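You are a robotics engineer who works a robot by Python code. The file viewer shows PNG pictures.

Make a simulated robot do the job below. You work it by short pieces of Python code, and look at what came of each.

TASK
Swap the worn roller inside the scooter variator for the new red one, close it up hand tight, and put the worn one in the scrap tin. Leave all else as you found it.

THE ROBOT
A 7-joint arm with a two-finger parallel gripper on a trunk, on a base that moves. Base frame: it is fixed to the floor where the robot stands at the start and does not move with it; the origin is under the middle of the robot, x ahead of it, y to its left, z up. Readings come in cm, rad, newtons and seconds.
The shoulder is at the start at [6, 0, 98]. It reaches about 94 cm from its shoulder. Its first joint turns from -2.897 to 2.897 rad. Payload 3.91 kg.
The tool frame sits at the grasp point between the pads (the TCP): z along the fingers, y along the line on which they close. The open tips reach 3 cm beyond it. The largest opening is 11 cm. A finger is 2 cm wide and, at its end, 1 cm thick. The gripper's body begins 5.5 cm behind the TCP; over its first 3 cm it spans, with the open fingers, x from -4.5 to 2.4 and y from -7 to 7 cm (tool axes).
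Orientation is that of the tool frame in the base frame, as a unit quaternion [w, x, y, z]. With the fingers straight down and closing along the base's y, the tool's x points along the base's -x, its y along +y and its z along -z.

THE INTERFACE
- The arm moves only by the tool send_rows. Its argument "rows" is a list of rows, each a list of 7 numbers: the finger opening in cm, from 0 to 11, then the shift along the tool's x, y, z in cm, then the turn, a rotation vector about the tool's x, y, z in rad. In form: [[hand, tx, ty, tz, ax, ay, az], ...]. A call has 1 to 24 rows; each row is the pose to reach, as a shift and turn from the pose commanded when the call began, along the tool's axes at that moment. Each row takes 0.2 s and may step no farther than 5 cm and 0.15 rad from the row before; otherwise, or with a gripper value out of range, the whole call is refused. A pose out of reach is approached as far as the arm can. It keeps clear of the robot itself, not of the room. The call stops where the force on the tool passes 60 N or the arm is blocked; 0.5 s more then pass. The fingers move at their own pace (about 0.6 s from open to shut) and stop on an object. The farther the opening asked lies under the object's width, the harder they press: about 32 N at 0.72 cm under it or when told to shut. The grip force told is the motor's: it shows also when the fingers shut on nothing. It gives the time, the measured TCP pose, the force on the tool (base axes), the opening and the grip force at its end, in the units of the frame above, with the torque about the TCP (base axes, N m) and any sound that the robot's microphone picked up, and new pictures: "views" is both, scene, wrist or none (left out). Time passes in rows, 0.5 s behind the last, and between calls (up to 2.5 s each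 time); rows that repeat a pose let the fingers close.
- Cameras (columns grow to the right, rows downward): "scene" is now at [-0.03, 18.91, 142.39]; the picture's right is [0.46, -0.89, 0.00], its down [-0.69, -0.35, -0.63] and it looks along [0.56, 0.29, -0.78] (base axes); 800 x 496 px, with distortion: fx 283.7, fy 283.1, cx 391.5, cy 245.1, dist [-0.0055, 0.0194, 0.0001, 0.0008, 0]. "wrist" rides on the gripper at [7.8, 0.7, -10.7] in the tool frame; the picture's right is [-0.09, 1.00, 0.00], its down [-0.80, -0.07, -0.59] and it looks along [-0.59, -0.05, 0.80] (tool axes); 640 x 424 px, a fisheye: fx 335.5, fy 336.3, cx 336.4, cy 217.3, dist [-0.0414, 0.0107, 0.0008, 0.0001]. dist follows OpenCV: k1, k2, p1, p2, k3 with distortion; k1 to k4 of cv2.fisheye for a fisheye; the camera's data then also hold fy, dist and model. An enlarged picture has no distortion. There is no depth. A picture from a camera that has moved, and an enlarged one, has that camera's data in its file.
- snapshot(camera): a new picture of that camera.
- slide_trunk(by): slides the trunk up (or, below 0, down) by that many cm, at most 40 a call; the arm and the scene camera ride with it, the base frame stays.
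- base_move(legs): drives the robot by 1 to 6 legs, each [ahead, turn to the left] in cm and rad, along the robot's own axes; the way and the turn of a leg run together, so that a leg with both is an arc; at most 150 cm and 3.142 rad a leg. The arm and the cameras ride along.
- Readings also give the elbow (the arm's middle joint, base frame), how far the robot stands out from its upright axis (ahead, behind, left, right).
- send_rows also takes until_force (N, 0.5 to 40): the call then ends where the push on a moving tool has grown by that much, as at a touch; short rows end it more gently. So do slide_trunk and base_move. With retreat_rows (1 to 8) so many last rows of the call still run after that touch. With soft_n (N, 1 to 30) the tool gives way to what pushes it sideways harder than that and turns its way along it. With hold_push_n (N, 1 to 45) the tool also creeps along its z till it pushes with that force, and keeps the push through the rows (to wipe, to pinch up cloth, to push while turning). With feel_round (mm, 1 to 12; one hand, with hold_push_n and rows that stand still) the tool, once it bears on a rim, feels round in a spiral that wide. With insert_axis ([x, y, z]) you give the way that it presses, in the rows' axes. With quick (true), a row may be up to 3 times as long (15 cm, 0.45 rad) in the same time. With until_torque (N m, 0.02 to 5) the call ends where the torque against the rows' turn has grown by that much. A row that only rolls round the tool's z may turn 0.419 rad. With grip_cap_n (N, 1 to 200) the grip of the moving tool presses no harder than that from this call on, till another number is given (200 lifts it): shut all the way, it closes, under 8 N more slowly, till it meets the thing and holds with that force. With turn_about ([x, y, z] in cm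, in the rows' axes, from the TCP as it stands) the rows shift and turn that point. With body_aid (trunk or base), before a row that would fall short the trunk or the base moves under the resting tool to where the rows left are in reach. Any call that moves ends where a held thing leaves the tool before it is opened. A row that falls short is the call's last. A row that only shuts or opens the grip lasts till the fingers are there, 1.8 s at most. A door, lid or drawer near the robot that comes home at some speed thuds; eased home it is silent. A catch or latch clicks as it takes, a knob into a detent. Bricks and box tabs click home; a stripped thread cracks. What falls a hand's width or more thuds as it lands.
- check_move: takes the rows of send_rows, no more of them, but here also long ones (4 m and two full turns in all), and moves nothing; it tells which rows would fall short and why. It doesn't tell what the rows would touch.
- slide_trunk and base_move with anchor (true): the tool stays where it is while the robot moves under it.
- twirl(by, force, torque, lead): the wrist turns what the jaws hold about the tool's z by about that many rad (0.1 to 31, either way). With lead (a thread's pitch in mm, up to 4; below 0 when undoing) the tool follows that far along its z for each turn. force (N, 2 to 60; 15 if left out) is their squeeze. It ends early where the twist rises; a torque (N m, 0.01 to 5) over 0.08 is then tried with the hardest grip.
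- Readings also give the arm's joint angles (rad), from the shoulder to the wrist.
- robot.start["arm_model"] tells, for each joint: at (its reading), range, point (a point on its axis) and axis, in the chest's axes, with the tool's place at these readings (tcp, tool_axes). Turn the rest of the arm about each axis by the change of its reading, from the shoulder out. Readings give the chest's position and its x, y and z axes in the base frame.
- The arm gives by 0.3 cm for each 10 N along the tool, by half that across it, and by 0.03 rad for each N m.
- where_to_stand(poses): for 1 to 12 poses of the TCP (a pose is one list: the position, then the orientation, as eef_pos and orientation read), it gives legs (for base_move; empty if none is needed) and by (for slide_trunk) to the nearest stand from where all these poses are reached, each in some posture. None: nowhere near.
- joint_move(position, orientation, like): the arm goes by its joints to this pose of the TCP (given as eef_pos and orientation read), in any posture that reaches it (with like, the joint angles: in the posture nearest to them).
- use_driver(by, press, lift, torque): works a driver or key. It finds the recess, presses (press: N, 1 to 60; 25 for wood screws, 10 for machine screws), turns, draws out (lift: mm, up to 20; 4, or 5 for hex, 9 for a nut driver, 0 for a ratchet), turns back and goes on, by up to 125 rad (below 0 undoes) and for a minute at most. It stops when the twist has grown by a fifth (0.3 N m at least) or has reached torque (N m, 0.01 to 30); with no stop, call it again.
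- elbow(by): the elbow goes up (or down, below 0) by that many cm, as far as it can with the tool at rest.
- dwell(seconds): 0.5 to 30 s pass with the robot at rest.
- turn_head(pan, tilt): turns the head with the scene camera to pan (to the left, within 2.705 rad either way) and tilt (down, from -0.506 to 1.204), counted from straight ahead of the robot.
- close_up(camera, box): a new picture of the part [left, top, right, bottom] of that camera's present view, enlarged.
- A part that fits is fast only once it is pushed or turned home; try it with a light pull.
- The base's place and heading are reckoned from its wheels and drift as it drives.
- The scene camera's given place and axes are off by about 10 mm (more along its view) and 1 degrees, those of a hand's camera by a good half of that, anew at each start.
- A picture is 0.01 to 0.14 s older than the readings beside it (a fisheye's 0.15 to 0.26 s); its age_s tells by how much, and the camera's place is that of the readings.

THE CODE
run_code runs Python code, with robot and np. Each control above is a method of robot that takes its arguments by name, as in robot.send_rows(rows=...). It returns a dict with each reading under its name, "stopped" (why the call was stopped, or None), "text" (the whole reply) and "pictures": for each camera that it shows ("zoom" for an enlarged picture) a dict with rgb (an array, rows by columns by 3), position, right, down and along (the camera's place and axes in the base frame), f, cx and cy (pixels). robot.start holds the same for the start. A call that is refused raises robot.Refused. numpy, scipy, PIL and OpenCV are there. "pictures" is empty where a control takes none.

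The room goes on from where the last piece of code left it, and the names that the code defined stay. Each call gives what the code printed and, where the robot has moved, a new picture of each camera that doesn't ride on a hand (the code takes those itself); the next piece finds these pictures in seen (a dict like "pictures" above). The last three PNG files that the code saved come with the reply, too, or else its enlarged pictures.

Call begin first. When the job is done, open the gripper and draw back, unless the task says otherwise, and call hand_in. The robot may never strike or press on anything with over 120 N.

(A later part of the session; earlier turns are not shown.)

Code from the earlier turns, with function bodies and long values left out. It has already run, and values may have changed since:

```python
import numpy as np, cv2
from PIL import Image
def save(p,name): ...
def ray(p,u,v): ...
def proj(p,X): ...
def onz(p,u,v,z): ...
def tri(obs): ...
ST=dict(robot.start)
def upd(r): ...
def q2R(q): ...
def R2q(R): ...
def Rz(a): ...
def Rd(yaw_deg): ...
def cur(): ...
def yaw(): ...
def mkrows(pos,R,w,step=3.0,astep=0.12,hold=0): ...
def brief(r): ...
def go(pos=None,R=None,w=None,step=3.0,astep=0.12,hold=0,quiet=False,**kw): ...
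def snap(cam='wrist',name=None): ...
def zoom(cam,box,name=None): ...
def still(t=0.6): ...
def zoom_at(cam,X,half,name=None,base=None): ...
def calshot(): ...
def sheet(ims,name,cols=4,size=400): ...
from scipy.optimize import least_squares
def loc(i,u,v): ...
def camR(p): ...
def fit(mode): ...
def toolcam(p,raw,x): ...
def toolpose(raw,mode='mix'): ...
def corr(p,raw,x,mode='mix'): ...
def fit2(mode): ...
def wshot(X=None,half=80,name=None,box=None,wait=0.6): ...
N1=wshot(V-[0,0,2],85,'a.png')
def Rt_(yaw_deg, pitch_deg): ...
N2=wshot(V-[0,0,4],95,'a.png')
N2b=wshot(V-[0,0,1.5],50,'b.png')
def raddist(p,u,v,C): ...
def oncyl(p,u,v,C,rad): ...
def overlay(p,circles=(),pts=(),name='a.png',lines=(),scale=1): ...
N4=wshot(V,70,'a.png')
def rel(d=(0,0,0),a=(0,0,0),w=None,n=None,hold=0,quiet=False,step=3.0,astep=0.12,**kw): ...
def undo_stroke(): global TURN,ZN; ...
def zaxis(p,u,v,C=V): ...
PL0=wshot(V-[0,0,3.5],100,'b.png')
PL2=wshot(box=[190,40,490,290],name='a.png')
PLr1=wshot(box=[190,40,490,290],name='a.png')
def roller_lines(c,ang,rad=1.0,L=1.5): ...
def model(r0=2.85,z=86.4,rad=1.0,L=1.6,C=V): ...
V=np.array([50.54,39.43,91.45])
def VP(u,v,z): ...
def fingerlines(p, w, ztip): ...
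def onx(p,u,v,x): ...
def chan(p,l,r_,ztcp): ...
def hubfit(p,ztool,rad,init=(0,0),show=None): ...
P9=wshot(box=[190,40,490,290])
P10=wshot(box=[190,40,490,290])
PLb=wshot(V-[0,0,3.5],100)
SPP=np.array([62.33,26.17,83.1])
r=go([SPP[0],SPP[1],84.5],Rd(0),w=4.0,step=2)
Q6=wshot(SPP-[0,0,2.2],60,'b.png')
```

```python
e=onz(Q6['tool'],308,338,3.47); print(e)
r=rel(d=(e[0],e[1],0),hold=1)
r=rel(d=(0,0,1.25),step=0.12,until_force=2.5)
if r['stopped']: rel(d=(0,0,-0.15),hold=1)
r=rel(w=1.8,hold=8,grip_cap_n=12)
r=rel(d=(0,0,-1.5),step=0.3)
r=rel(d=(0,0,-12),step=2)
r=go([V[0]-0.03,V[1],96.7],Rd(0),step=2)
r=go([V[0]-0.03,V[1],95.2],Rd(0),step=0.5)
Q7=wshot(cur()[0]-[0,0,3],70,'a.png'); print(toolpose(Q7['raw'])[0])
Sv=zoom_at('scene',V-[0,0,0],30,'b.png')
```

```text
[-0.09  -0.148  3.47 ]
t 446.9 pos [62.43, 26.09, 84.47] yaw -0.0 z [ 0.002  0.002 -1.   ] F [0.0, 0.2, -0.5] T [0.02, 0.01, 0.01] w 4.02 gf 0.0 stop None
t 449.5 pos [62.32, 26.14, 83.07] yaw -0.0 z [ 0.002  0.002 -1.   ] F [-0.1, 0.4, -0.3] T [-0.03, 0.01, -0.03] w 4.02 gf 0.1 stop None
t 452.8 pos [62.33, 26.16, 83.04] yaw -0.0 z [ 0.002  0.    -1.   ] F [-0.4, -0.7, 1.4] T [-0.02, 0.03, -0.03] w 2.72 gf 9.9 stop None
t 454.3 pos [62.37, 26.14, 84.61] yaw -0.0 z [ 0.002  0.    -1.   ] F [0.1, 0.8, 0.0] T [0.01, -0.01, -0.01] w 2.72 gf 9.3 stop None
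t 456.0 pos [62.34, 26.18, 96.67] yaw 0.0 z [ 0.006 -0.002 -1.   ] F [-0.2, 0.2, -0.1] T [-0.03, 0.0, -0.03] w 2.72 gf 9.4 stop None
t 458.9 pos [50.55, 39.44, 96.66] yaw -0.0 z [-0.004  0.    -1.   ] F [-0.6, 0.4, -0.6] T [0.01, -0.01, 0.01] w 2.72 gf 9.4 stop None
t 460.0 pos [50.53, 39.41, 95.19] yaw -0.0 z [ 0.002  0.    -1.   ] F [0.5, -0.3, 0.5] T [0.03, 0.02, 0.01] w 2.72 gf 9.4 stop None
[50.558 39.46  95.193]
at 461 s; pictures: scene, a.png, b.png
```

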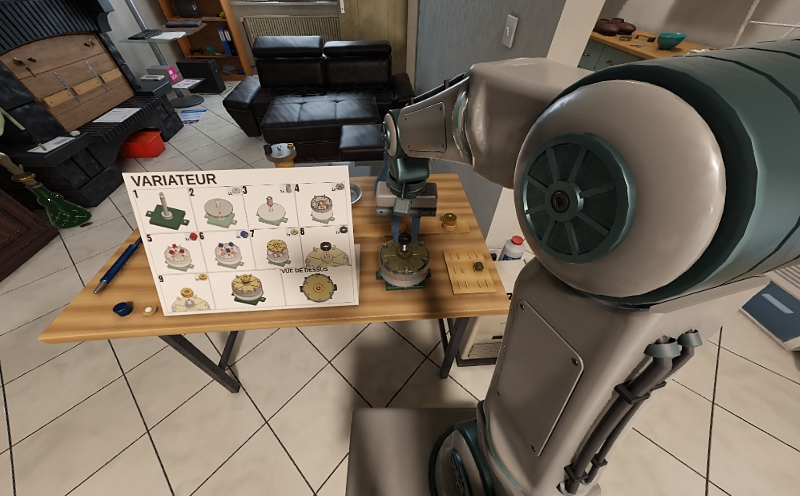

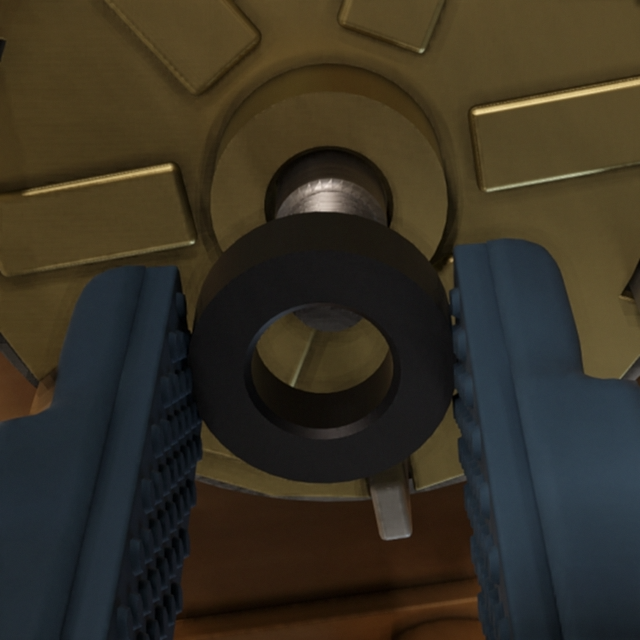

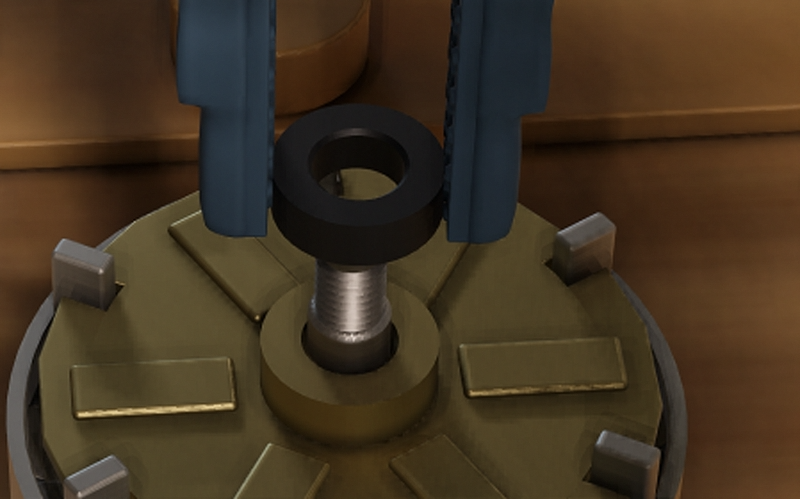

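```python
s=onz(Q7['tool'],322,371,2.15); h=onz(Q7['tool'],329,202,95.2-88.95); print(s,h, onz(Q7['tool'],326,290,95.2-91.2))
d=h-s
r=rel(d=(np.clip(d[0],-.2,.2),np.clip(d[1],-.2,.2),0),hold=1)
r=rel(d=(0,0,1.8),step=0.1,until_force=2.5)
Q8=wshot(cur()[0]-[0,0,2.5],60,'a.png')
if not r['stopped']:
    r=rel(d=(0,0,1.6),step=0.08,until_force=2.5)
Q9=wshot(cur()[0]-[0,0,2.5],60,'b.png')
Sv=zoom_at('scene',V-[0,0,1],30,'c.png')
```

```text
[0.087 0.015 2.15 ] [0.126 0.081 6.25 ] [0.058 0.046 4.   ]
t 461.5 pos [50.48, 39.47, 95.14] yaw -0.1 z [ 0.002 -0.    -1.   ] F [-0.8, -0.3, 0.6] T [0.01, 0.03, 0.0] w 2.72 gf 9.8 stop None
t 465.6 pos [50.53, 39.53, 93.47] yaw -0.2 z [-0.    -0.004 -1.   ] F [-0.4, 0.4, -0.2] T [-0.02, 0.0, -0.03] w 2.72 gf 10.3 stop None
t 470.6 pos [50.55, 39.41, 92.06] yaw -0.3 z [-0.002  0.    -1.   ] F [0.1, 0.0, -0.4] T [-0.01, 0.02, 0.0] w 2.72 gf 9.1 stop stopped in row 20: the force on the tool changed by as much as was asked; the commanded pose now lies on the row's line, as far along as the tool got
at 471 s; pictures: scene, a.png, b.png, c.png
```

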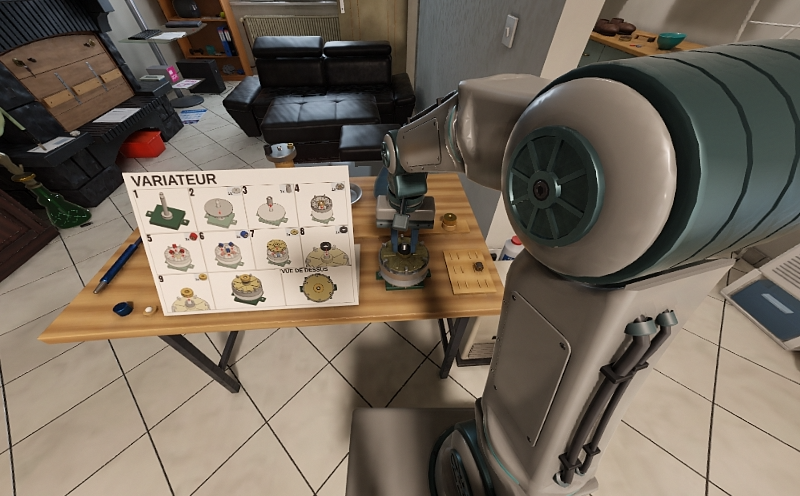

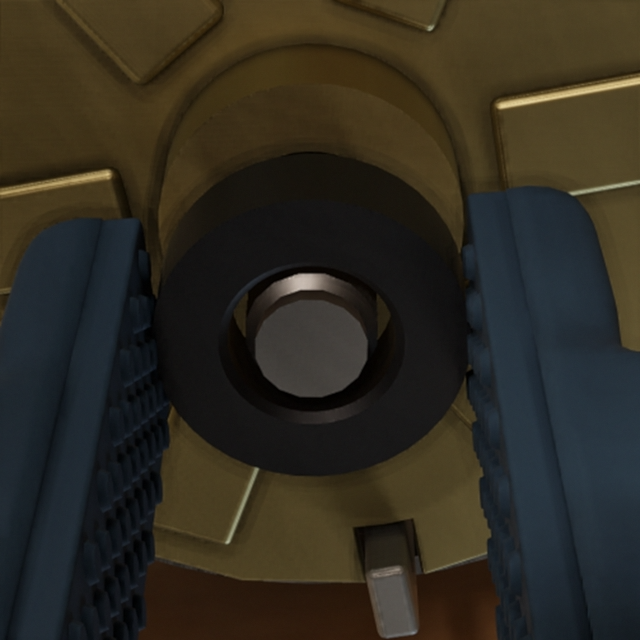

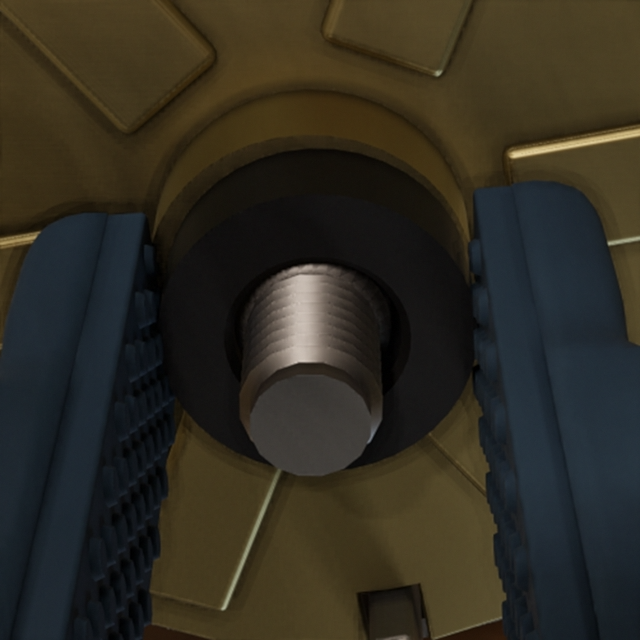

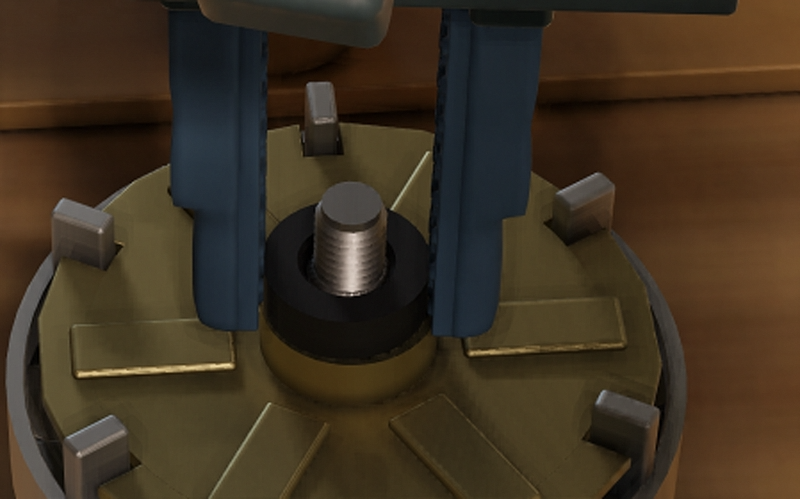

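```python
r=rel(w=4.0,hold=3)
r=rel(d=(0,0,-4.5),step=1)
NP=np.array([67.9,26.82,85.95])
r=go([NP[0],NP[1],96],Rd(0),w=4.8,quiet=True)
r=go([NP[0],NP[1],88],Rd(0),w=4.8,step=2)
r=go([NP[0],NP[1],86.0],Rd(0),w=4.8,step=0.4,until_force=2.5)
M1=wshot(NP-[0,0,2],70,'a.png'); print(toolpose(M1['raw'])[0])
overlay(M1['tool'],[([0,0,1.9],1.8),([0,0,1.9],0.7)],name='b.png');
```

```text
t 472.4 pos [50.56, 39.42, 92.05] yaw -0.3 z [-0.002  0.    -1.   ] F [0.0, -0.2, 0.2] T [0.0, 0.05, -0.01] w 4.02 gf 0.1 stop None
t 473.8 pos [50.45, 39.32, 96.67] yaw -0.3 z [-0.002  0.    -1.   ] F [0.3, 0.7, -0.5] T [-0.02, -0.02, 0.03] w 4.02 gf 0.0 stop None
t 477.1 pos [68.05, 26.81, 88.06] yaw -0.2 z [-0.004  0.    -1.   ] F [-0.1, 1.2, 0.8] T [-0.05, -0.02, -0.02] w 4.81 gf 0.1 stop None
t 478.6 pos [67.76, 26.7, 86.11] yaw 0.2 z [ 0.004  0.    -1.   ] F [1.2, 0.1, -0.4] T [-0.02, 0.0, 0.01] w 4.81 gf 0.2 stop None
[67.784 26.775 86.125]
at 479 s; pictures: scene, a.png, b.png
```

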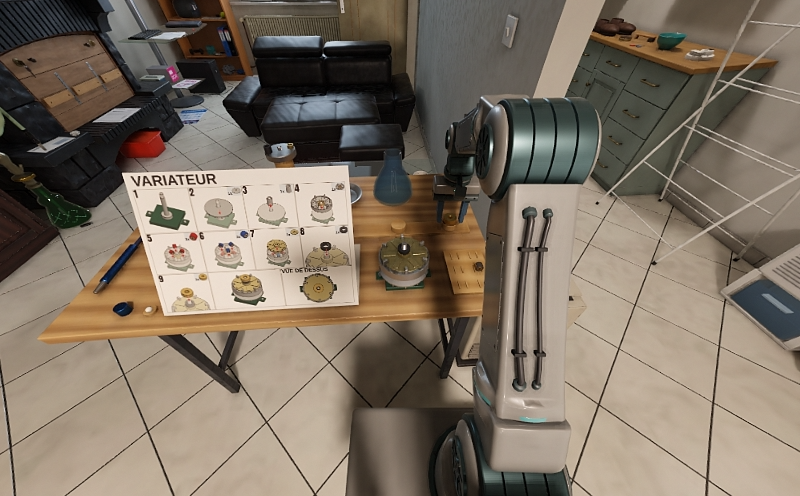

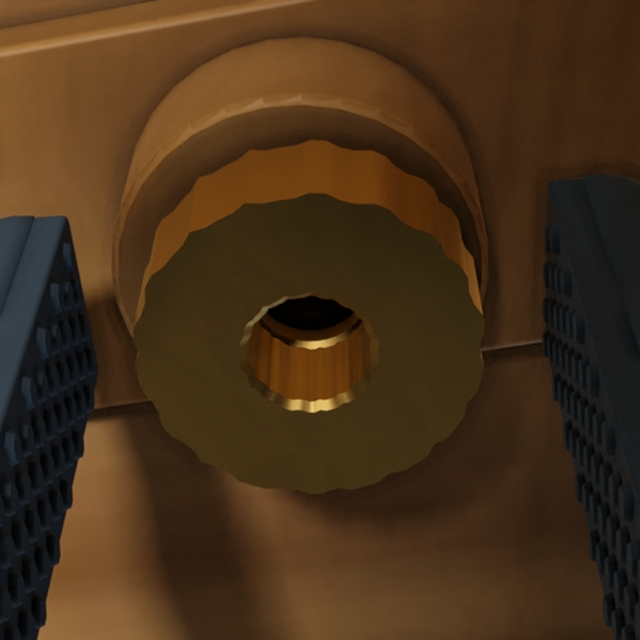

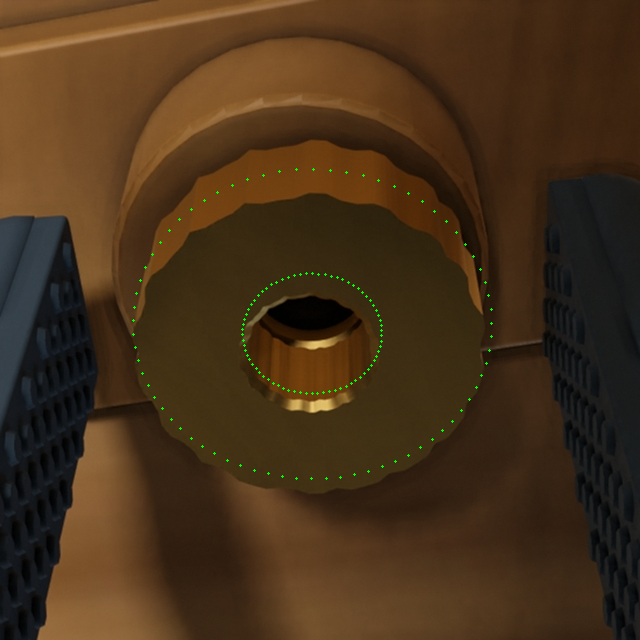

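```python
def fitcirc(p,ext,rad,z0):
    a=np.linspace(0,2*np.pi,360)
    def res(x):
        P=np.array(x)+rad*np.stack([np.cos(a),np.sin(a),0*a],1); uv=proj(p,P)
        return np.array([uv[:,0].min(),uv[:,0].max(),uv[:,1].min(),uv[:,1].max()])-np.array(ext)
    s=least_squares(res,[0,0,z0]); return s.x,s.fun
print(fitcirc(N4['tool'],(140,497,178,480),1.8,1.85))
c,_=fitcirc(M1['tool'],(134,484,194,493),1.8,1.9); print(c,_, onz(M1['tool'],310,353,2.0))
e=(c+onz(M1['tool'],310,353,2.0))/2
r=rel(d=(e[0],e[1],0.12),hold=2)
r=rel(w=2.5,hold=7,grip_cap_n=20)
r=rel(d=(0,0,-1.5),step=0.3)
r=rel(d=(0,0,-10),step=2)
r=go([V[0]-0.02,V[1],97.3],Rd(0),step=2)
r=go([V[0]-0.02,V[1],95.6],Rd(0),step=0.5)
M2=wshot(cur()[0]-[0,0,3],75,'a.png'); print(toolpose(M2['raw'])[0])
Sv=zoom_at('scene',V-[0,0,0],30,'b.png')
```

```text
(array([-0.175,  0.001,  1.998]), array([ 1.132, -1.128, -1.228,  1.418]))
[-0.347 -0.062  2.099] [ 0.047 -0.046 -0.051  0.059] [-0.272 -0.041  2.   ]
t 479.9 pos [68.06, 26.82, 85.87] yaw 0.2 z [ 0.004  0.    -1.   ] F [-0.4, -0.1, -0.3] T [0.0, -0.01, 0.04] w 4.81 gf 0.1 stop None
t 482.3 pos [68.09, 26.84, 85.85] yaw 0.2 z [ 0.004  0.    -1.   ] F [0.2, -0.4, 0.4] T [-0.01, 0.01, 0.01] w 3.43 gf 19.0 stop None
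t 483.8 pos [68.08, 26.83, 87.48] yaw 0.2 z [ 0.004  0.    -1.   ] F [0.0, 0.4, -0.9] T [0.02, -0.01, 0.0] w 3.43 gf 18.8 stop None
t 485.2 pos [67.96, 26.88, 97.4] yaw 0.2 z [ 0.002  0.    -1.   ] F [-0.5, -0.6, -1.1] T [0.01, -0.04, 0.02] w 3.43 gf 18.9 stop None
t 487.7 pos [50.41, 39.45, 97.26] yaw -0.0 z [ 0.    -0.004 -1.   ] F [0.4, 0.5, -0.6] T [0.02, -0.02, 0.03] w 3.43 gf 18.6 stop None
t 488.8 pos [50.66, 39.28, 95.66] yaw 0.1 z [-0.002 -0.002 -1.   ] F [-0.5, 0.6, -1.4] T [0.0, 0.0, 0.0] w 3.43 gf 18.5 stop None
[50.636 39.287 95.687]
at 489 s; pictures: scene, a.png, b.png
```

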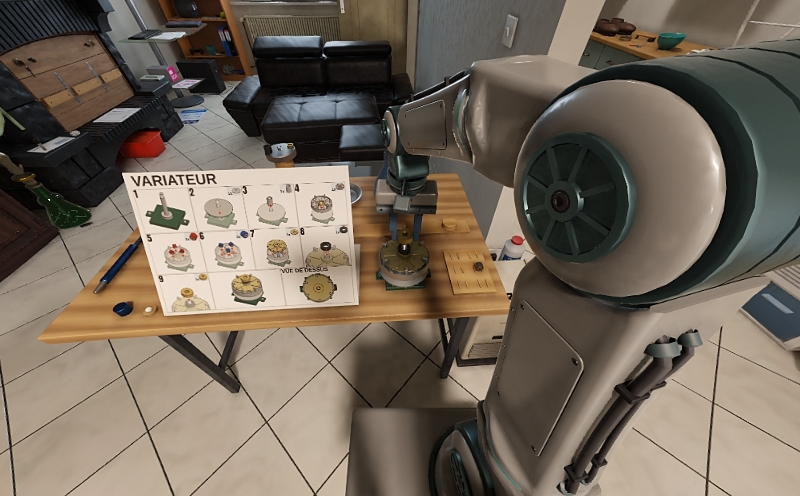

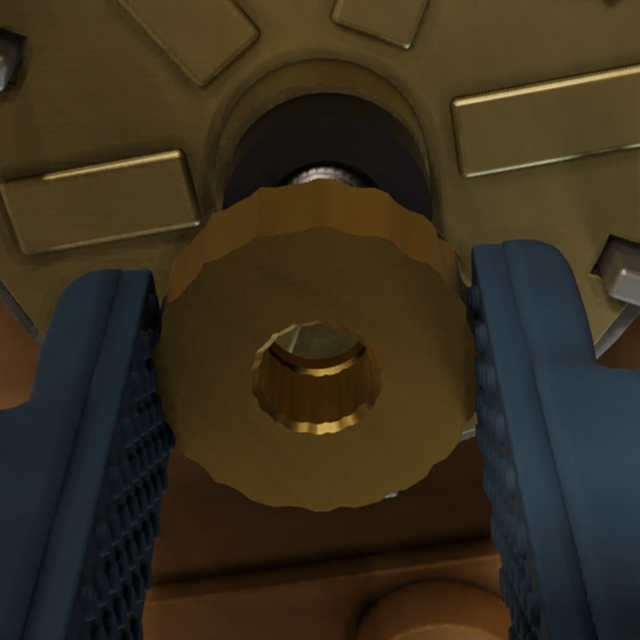

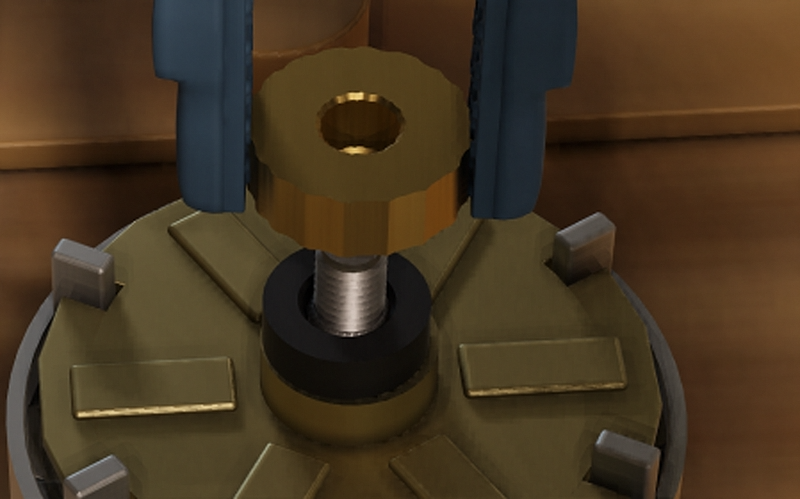

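```python
# rib inner corners: (picture, tcp z, points); shaft axis known in Q8/Q9
ribsQ9=[(216,56),(128,134),(323,36),(441,77),(507,148)]
ribsM2=[(260,33),(201,89),(332,19),(409,48),(453,100)]
ribsQ7=[(261,36),(195,94),(339,20),(423,54),(470,109)]
def ribmean(p,pts,z): return np.mean([onz(p['tool'],*uv,z-88.1) for uv in pts],0)
sh9=onz(Q9['tool'],310,424,92.08-91.2); print('shaft in Q9',sh9,'Q8',onz(Q8['tool'],311,349,93.42-91.2))
m9=ribmean(Q9,ribsQ9,92.08); m7=ribmean(Q7,ribsQ7,95.19); m2=ribmean(M2,ribsM2,95.66)
print('shaft Q7',sh9+m7-m9,'shaft M2',sh9+m2-m9)
nt=onz(M2['tool'],316,377,1.9); print('nut',nt,fitcirc(M2['tool'],(157,476,227,513),1.8,1.9))
```

```text
shaft in Q9 [ 0.036 -0.045  0.88 ] Q8 [-0.012 -0.002  2.22 ]
shaft Q7 [0.048 0.085 3.99 ] shaft M2 [0.174 0.082 4.46 ]
nut [ 0.081 -0.001  1.9  ] (array([-0.103, -0.015,  2.15 ]), array([-2.55 ,  2.542,  2.75 , -3.174]))
at 489 s; pictures: none, as the robot has not moved
```

```python
r=rel(d=(0.12,0.08,0),hold=2)
r=rel(d=(0,0,1.9),step=0.08,until_force=3)
M3=wshot(V+[0,0,0.6],70,'a.png'); print(toolpose(M3['raw'])[0])
Sv=zoom_at('scene',V-[0,0,0],30,'b.png')
```

```text
t 490.1 pos [50.67, 39.57, 95.62] yaw 0.1 z [ 0.    -0.002 -1.   ] F [0.2, 0.1, -0.1] T [-0.02, 0.02, 0.0] w 3.43 gf 18.8 stop None
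t 494.9 pos [50.74, 39.42, 94.01] yaw -0.0 z [ 0.    -0.002 -1.   ] F [-0.3, -1.3, 0.1] T [-0.03, 0.0, -0.02] w 3.43 gf 18.7 stop stopped in row 22: the force on the tool changed by as much as was asked; the commanded pose now lies on the row's line, as far along as the tool got
[50.717 39.435 94.006]
at 496 s; pictures: scene, a.png, b.png
```

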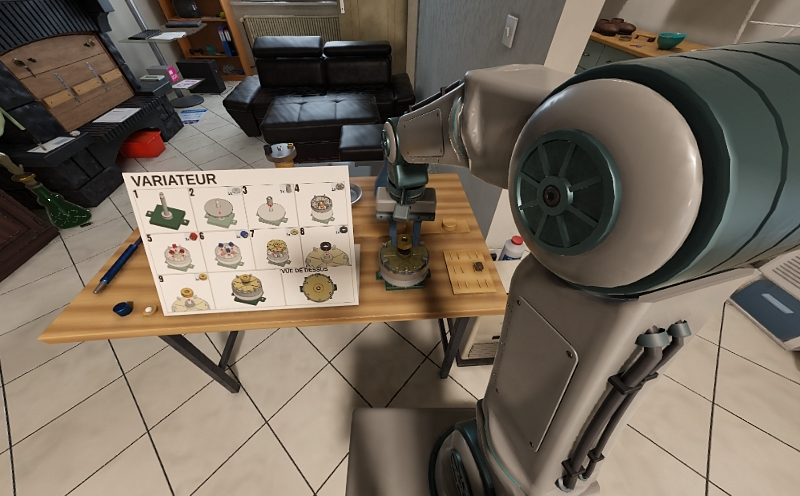

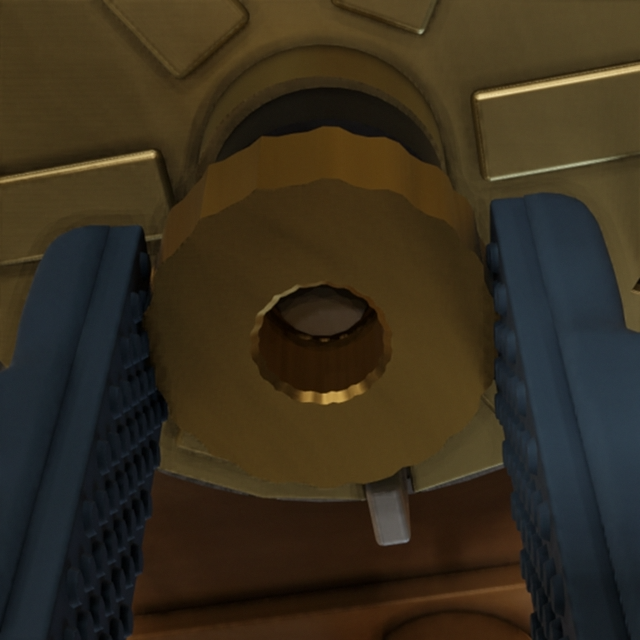

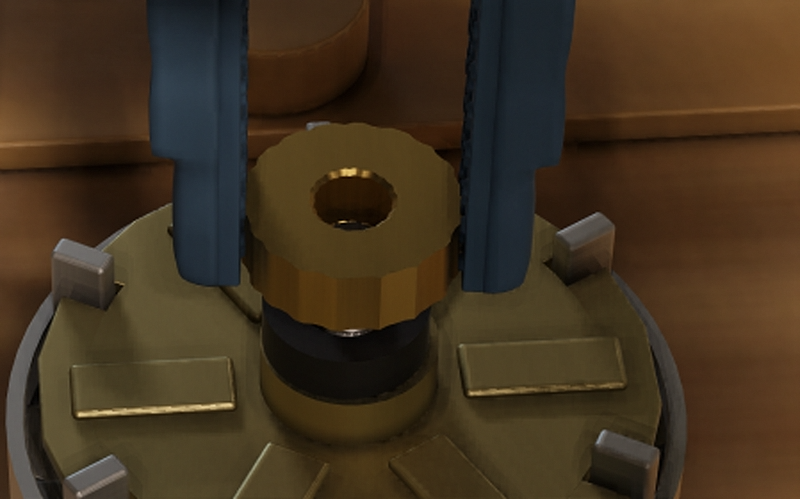

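```python
r=rel(d=(0,0,0.06),hold=2)
r=rel(a=(0,0,-np.radians(130)),astep=0.15,hold=2)
y0=yaw()
r=rel(d=(0,0,0.08),a=(0,0,np.radians(150)),astep=0.13,hold=2,until_torque=0.2)
ON=y0-yaw()
z0=ST['eef_pos'][2]
r=rel(d=(0,0,-0.25),n=5,hold=2); print('dz',ST['eef_pos'][2]-z0)
r=rel(d=(0,0,0.2),n=2,hold=2)
M4=wshot(V+[0,0,0.6],70,'a.png'); print(ON)
```

```text
t 496.2 pos [50.73, 39.42, 94.01] yaw -0.0 z [ 0.    -0.002 -1.   ] F [3.1, -0.7, 1.1] T [0.02, -0.05, -0.02] w 3.43 gf 18.9 stop None
t 499.9 pos [50.49, 39.36, 93.91] yaw 129.7 z [-0.001  0.003 -1.   ] F [0.2, -0.9, 0.6] T [0.0, 0.01, -0.27] w 3.51 gf 18.2 stop None
t 504.6 pos [50.52, 39.46, 93.88] yaw -20.0 z [ 0.002 -0.002 -1.   ] F [-0.1, -1.4, -0.4] T [0.03, 0.0, -0.01] w 3.51 gf 17.5 stop None
t 506.1 pos [50.52, 39.46, 93.88] yaw -20.0 z [ 0.  0. -1.] F [-0.5, -0.1, -8.1] T [0.07, -0.06, -0.01] w 3.51 gf 18.0 stop None
dz 0.0
t 507.0 pos [50.52, 39.46, 93.88] yaw -20.0 z [ 0.  0. -1.] F [-2.1, -0.8, -3.0] T [0.01, 0.02, -0.04] w 3.51 gf 17.4 stop None
149.72508968507722
at 508 s; pictures: scene, a.png
```

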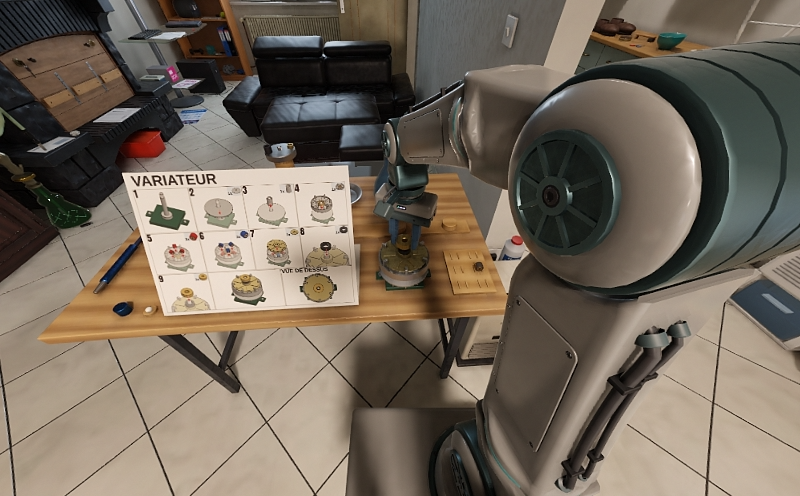

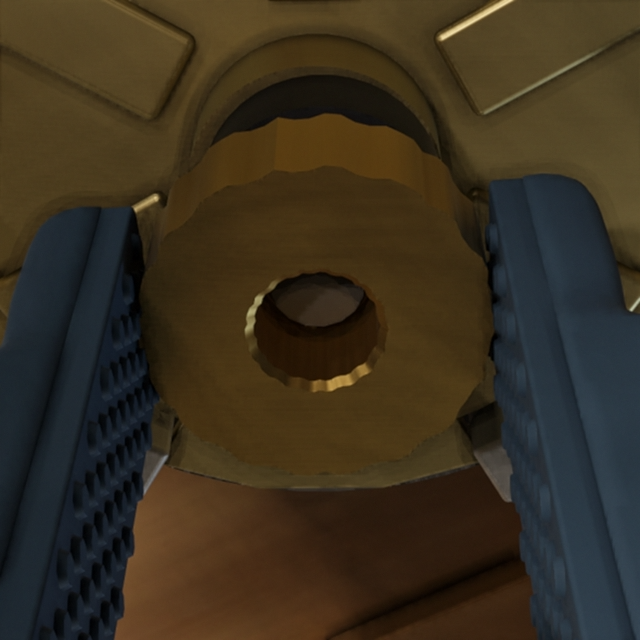

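```python
def on_stroke(tq=0.15):
    global ON
    rel(w=4.5,hold=2,quiet=True)
    zn=93.93-0.15*ON/360
    zn=max(zn,93.3)
    rel(a=(0,0,-np.radians(130-yaw())),astep=0.35,quiet=True)
    go([V[0]-0.02,V[1],zn],Rd(130),quiet=True,hold=1)
    rel(w=2.5,hold=4,quiet=True,grip_cap_n=20)
    y0=yaw()
    r=rel(d=(0,0,0.065),a=(0,0,np.radians(150)),astep=0.14,hold=2,until_torque=tq)
    ON+=y0-yaw(); print('ON',round(ON))
    return r
for k in range(5):
    r=on_stroke()
    if r['stopped']: break
M5=wshot(V+[0,0,0.3],70,'a.png')
Sv=zoom_at('scene',V-[0,0,0],30,'b.png')
```

```text
t 517.0 pos [50.49, 39.33, 93.61] yaw -20.3 z [-0.002  0.002 -1.   ] F [-0.3, -0.1, -0.7] T [0.01, -0.02, 0.01] w 3.49 gf 18.7 stop None
ON 300
t 527.0 pos [50.55, 39.46, 93.67] yaw -20.3 z [ 0.  0. -1.] F [-0.4, -0.5, 0.8] T [-0.01, 0.02, 0.02] w 3.52 gf 18.4 stop None
ON 450
t 536.8 pos [50.65, 39.37, 93.62] yaw -20.1 z [ 0.004 -0.003 -1.   ] F [2.8, -1.8, 0.2] T [-0.02, 0.01, 0.02] w 3.53 gf 18.1 stop None
ON 600
t 546.6 pos [50.45, 39.38, 93.76] yaw -20.1 z [-0.002  0.    -1.   ] F [-0.6, -0.4, 0.5] T [0.0, 0.0, -0.01] w 3.45 gf 19.2 stop None
ON 750
t 556.7 pos [50.46, 39.42, 93.39] yaw -19.8 z [-0.001 -0.004 -1.   ] F [-0.4, -0.2, -0.4] T [0.02, 0.01, 0.01] w 3.47 gf 18.1 stop None
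ON 901
at 557 s; pictures: scene, a.png, b.png
```

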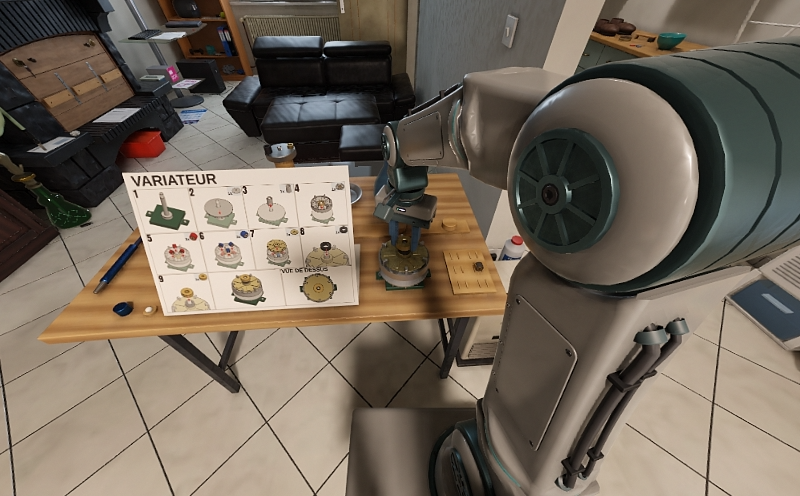

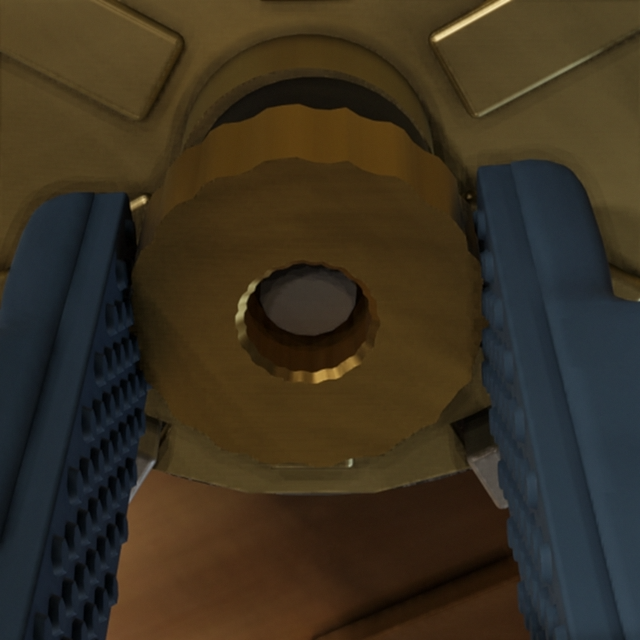

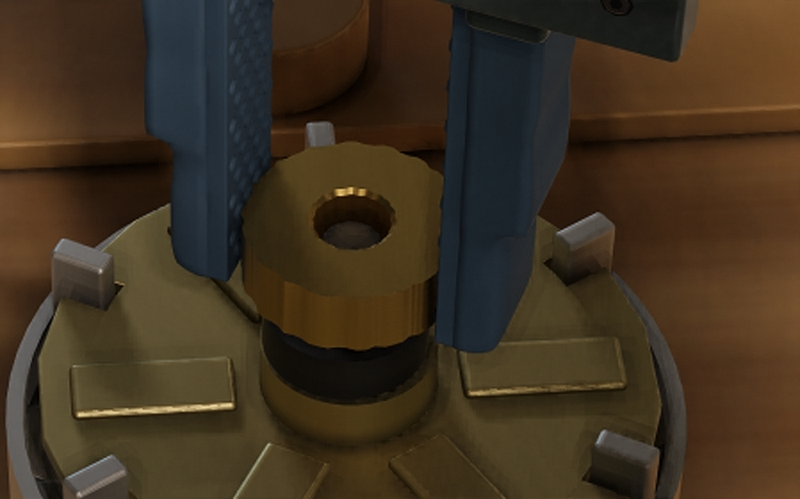

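```python
for k in range(5):
    r=on_stroke(0.13)
    if r['stopped'] or abs(r['wrist_torque'][2])>0.1: break
M6=wshot(V,70,'a.png'); brief(ST)
Sv=zoom_at('scene',V-[0,0,0],30,'b.png')
```

```text
t 566.7 pos [50.38, 39.45, 93.59] yaw -20.1 z [-0.004 -0.001 -1.   ] F [-2.4, 1.8, 0.0] T [-0.05, -0.01, 0.02] w 3.47 gf 18.2 stop None
ON 1051
t 576.1 pos [50.4, 39.43, 93.57] yaw -20.4 z [ 0.006  0.001 -1.   ] F [2.0, 2.5, -0.1] T [0.0, 0.01, 0.02] w 3.45 gf 18.6 stop None
ON 1201
t 586.2 pos [50.57, 39.46, 93.25] yaw -20.5 z [-0.001 -0.004 -1.   ] F [0.8, 3.1, 0.6] T [-0.03, 0.02, 0.01] w 3.46 gf 18.8 stop None
ON 1351
t 594.2 pos [50.66, 39.51, 93.26] yaw 46.8 z [ 0.002  0.001 -1.   ] F [0.5, -0.9, 0.6] T [-0.04, 0.07, -0.15] w 3.45 gf 18.5 stop stopped in row 12: the torque grew by the amount asked; the commanded pose is now the measured one
ON 1435
t 594.9 pos [50.66, 39.51, 93.26] yaw 46.8 z [ 0.002  0.001 -1.   ] F [0.5, -0.3, 0.6] T [0.0, 0.05, -0.13] w 3.45 gf 18.0 stop None
at 595 s; pictures: scene, a.png, b.png
```

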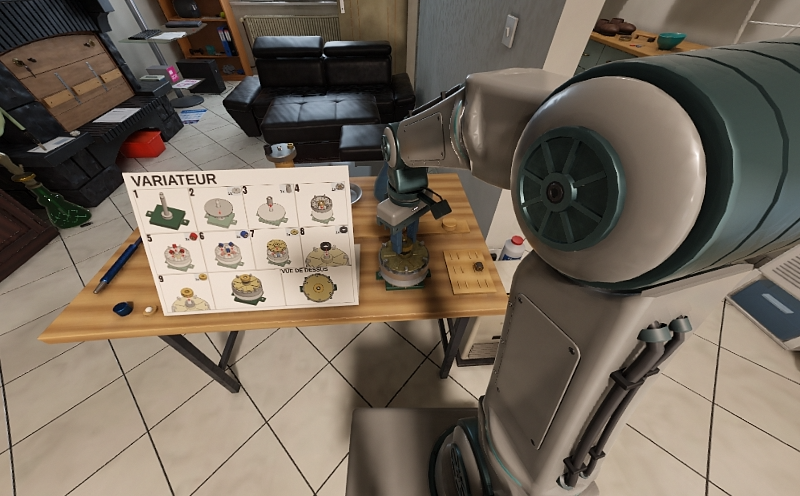

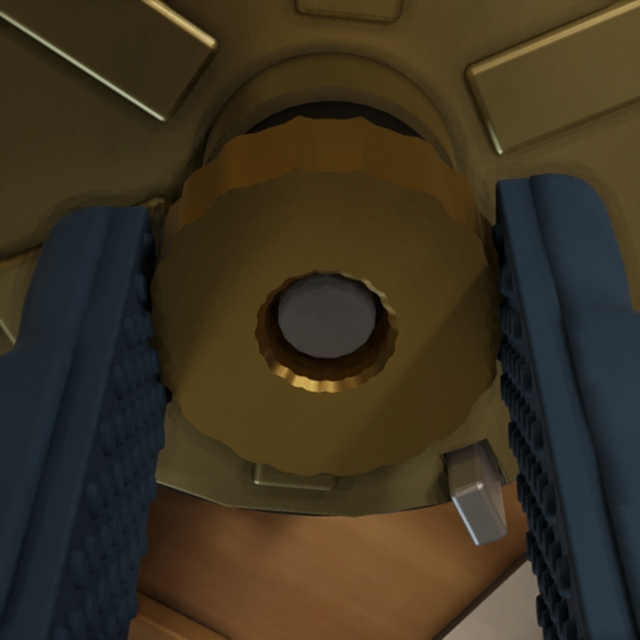

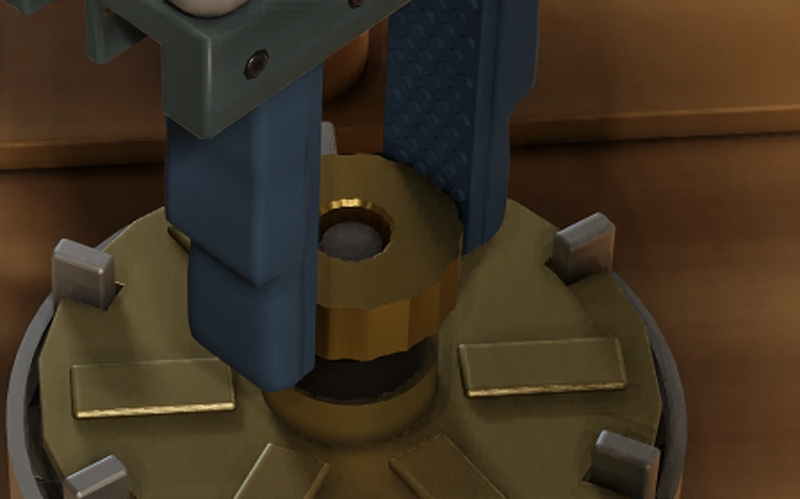

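```python
r=rel(w=2.5,hold=3,grip_cap_n=200)
for i in range(25):
    r=rel(a=(0,0,0.025),hold=3)
    if r['wrist_torque'][2]>0.44 or yaw()<0: break
M7=wshot(V,70,'a.png'); brief(ST)
```

```text
t 595.7 pos [50.66, 39.51, 93.26] yaw 47.0 z [ 0.002  0.001 -1.   ] F [-0.3, -0.6, 0.0] T [0.03, -0.02, -0.19] w 3.45 gf 31.8 stop None
t 596.6 pos [50.65, 39.54, 93.07] yaw 46.4 z [ 0.002  0.001 -1.   ] F [0.2, 0.1, 0.7] T [0.01, -0.03, 0.19] w 3.45 gf 31.9 stop None
t 597.5 pos [50.65, 39.53, 93.07] yaw 44.7 z [ 0.004  0.002 -1.   ] F [-0.1, -0.5, 0.0] T [0.03, 0.0, 0.17] w 3.45 gf 31.3 stop None
t 598.4 pos [50.65, 39.53, 93.06] yaw 43.3 z [ 0.  0. -1.] F [-0.3, -0.4, 0.5] T [-0.01, 0.02, 0.17] w 3.45 gf 31.5 stop None
t 599.3 pos [50.65, 39.53, 93.06] yaw 41.8 z [ 0.  0. -1.] F [0.6, -0.7, 0.9] T [0.0, 0.01, 0.23] w 3.45 gf 31.3 stop None
t 600.2 pos [50.65, 39.53, 93.06] yaw 40.7 z [ 0.003 -0.001 -1.   ] F [-0.1, -0.6, 0.0] T [-0.03, -0.02, 0.23] w 3.45 gf 31.7 stop None
t 601.1 pos [50.65, 39.53, 93.06] yaw 39.3 z [ 0.003 -0.001 -1.   ] F [-0.4, -1.1, 0.4] T [0.0, -0.01, 0.29] w 3.45 gf 31.6 stop None
t 602.0 pos [50.65, 39.53, 93.06] yaw 37.6 z [ 0.001 -0.002 -1.   ] F [-0.9, -0.3, 1.5] T [-0.02, 0.03, 0.28] w 3.45 gf 31.3 stop None
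t 602.9 pos [50.65, 39.53, 93.06] yaw 36.4 z [ 0.001 -0.002 -1.   ] F [-0.6, -0.8, 0.8] T [0.01, 0.02, 0.26] w 3.45 gf 31.5 stop None
t 603.8 pos [50.65, 39.53, 93.06] yaw 34.7 z [ 0.003 -0.001 -1.   ] F [-0.6, -0.2, 0.3] T [0.02, 0.0, 0.28] w 3.45 gf 31.1 stop None
t 604.7 pos [50.65, 39.53, 93.06] yaw 33.5 z [ 0.002  0.001 -1.   ] F [-0.5, -0.2, 0.5] T [-0.03, -0.02, 0.29] w 3.45 gf 31.1 stop None
t 605.6 pos [50.65, 39.53, 93.06] yaw 31.9 z [ 0.002 -0.001 -1.   ] F [0.4, -1.0, -0.5] T [-0.01, 0.03, 0.27] w 3.45 gf 32.3 stop None
t 606.5 pos [50.65, 39.53, 93.06] yaw 30.6 z [ 0.002  0.001 -1.   ] F [-0.2, 0.0, 0.8] T [0.02, 0.01, 0.3] w 3.45 gf 31.8 stop None
t 607.4 pos [50.66, 39.53, 93.06] yaw 29.4 z [ 0.002  0.001 -1.   ] F [0.0, -1.1, 0.8] T [0.0, 0.02, 0.47] w 3.45 gf 31.1 stop None
t 608.0 pos [50.67, 39.53, 93.06] yaw 29.4 z [ 0.002  0.001 -1.   ] F [0.4, -1.2, 0.3] T [0.0, 0.05, 0.48] w 3.45 gf 31.4 stop None
at 608 s; pictures: scene, a.png
```

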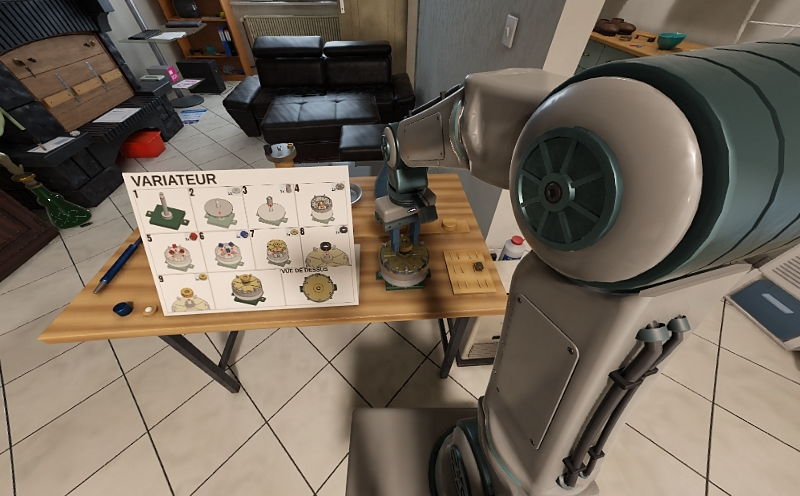

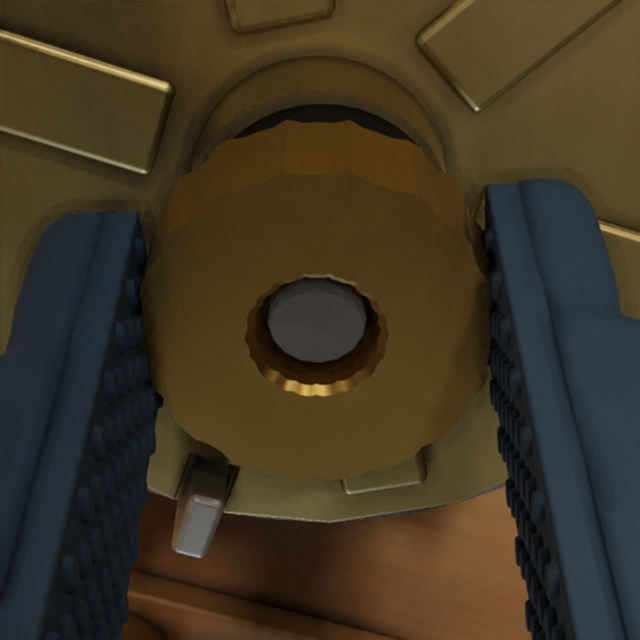

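```python
r=rel(a=(0,0,0.012),hold=3)
r=rel(a=(0,0,-0.025),hold=3)
r=rel(w=5.0,hold=4)
r=rel(d=(0,0,-5),step=1.5)
r=go([48,39.5,98.8],Rd(0),w=6)
M8=wshot(V-[0,0,2],85)
Image.fromarray(np.hstack([N1['rgb'],M8['rgb']]).astype(np.uint8)).save('a.png')
r=go([39,39.5,96],Rt_(0,15),w=11)
r=go([39,39.6,91.5],Rt_(0,30),w=11)
M9=wshot(V-[0,0,4],95); M9b=wshot(V-[0,0,1.5],50,wait=0)
Image.fromarray(np.vstack([np.hstack([N2['rgb'],M9['rgb']]),np.hstack([N2b['rgb'],M9b['rgb']])]).astype(np.uint8)).save('b.png')
```

```text
t 608.9 pos [50.68, 39.54, 93.06] yaw 28.8 z [ 0.002  0.    -1.   ] F [1.0, 0.3, -0.2] T [-0.02, -0.02, 0.52] w 3.45 gf 30.9 stop None
t 609.8 pos [50.68, 39.54, 93.06] yaw 29.0 z [ 0.002 -0.001 -1.   ] F [-0.9, 0.0, 0.5] T [0.0, -0.04, -0.25] w 3.45 gf 31.5 stop None
t 611.2 pos [50.68, 39.56, 93.05] yaw 29.4 z [ 0.004 -0.001 -1.   ] F [-0.1, 0.8, -0.5] T [-0.03, 0.03, -0.02] w 5.04 gf 0.0 stop None
t 612.4 pos [50.63, 39.49, 98.28] yaw 29.4 z [ 0.002 -0.001 -1.   ] F [0.4, 0.1, -0.1] T [0.02, -0.01, 0.06] w 5.04 gf 0.1 stop None
t 613.9 pos [47.88, 39.56, 98.82] yaw -0.0 z [ 0.002  0.002 -1.   ] F [-0.1, 0.5, 0.4] T [0.01, 0.03, -0.02] w 6.04 gf 0.0 stop None
t 615.7 pos [39.13, 39.37, 95.96] yaw -0.0 z [ 0.258  0.    -0.966] F [0.2, 0.5, -0.2] T [0.0, 0.07, 0.02] w 10.99 gf 0.0 stop None
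t 616.8 pos [38.84, 39.63, 91.63] yaw 0.0 z [ 0.5   -0.002 -0.866] F [-0.3, -0.2, -0.3] T [-0.02, -0.03, 0.01] w 10.99 gf 0.1 stop None
at 617 s; pictures: scene, a.png, b.png
```

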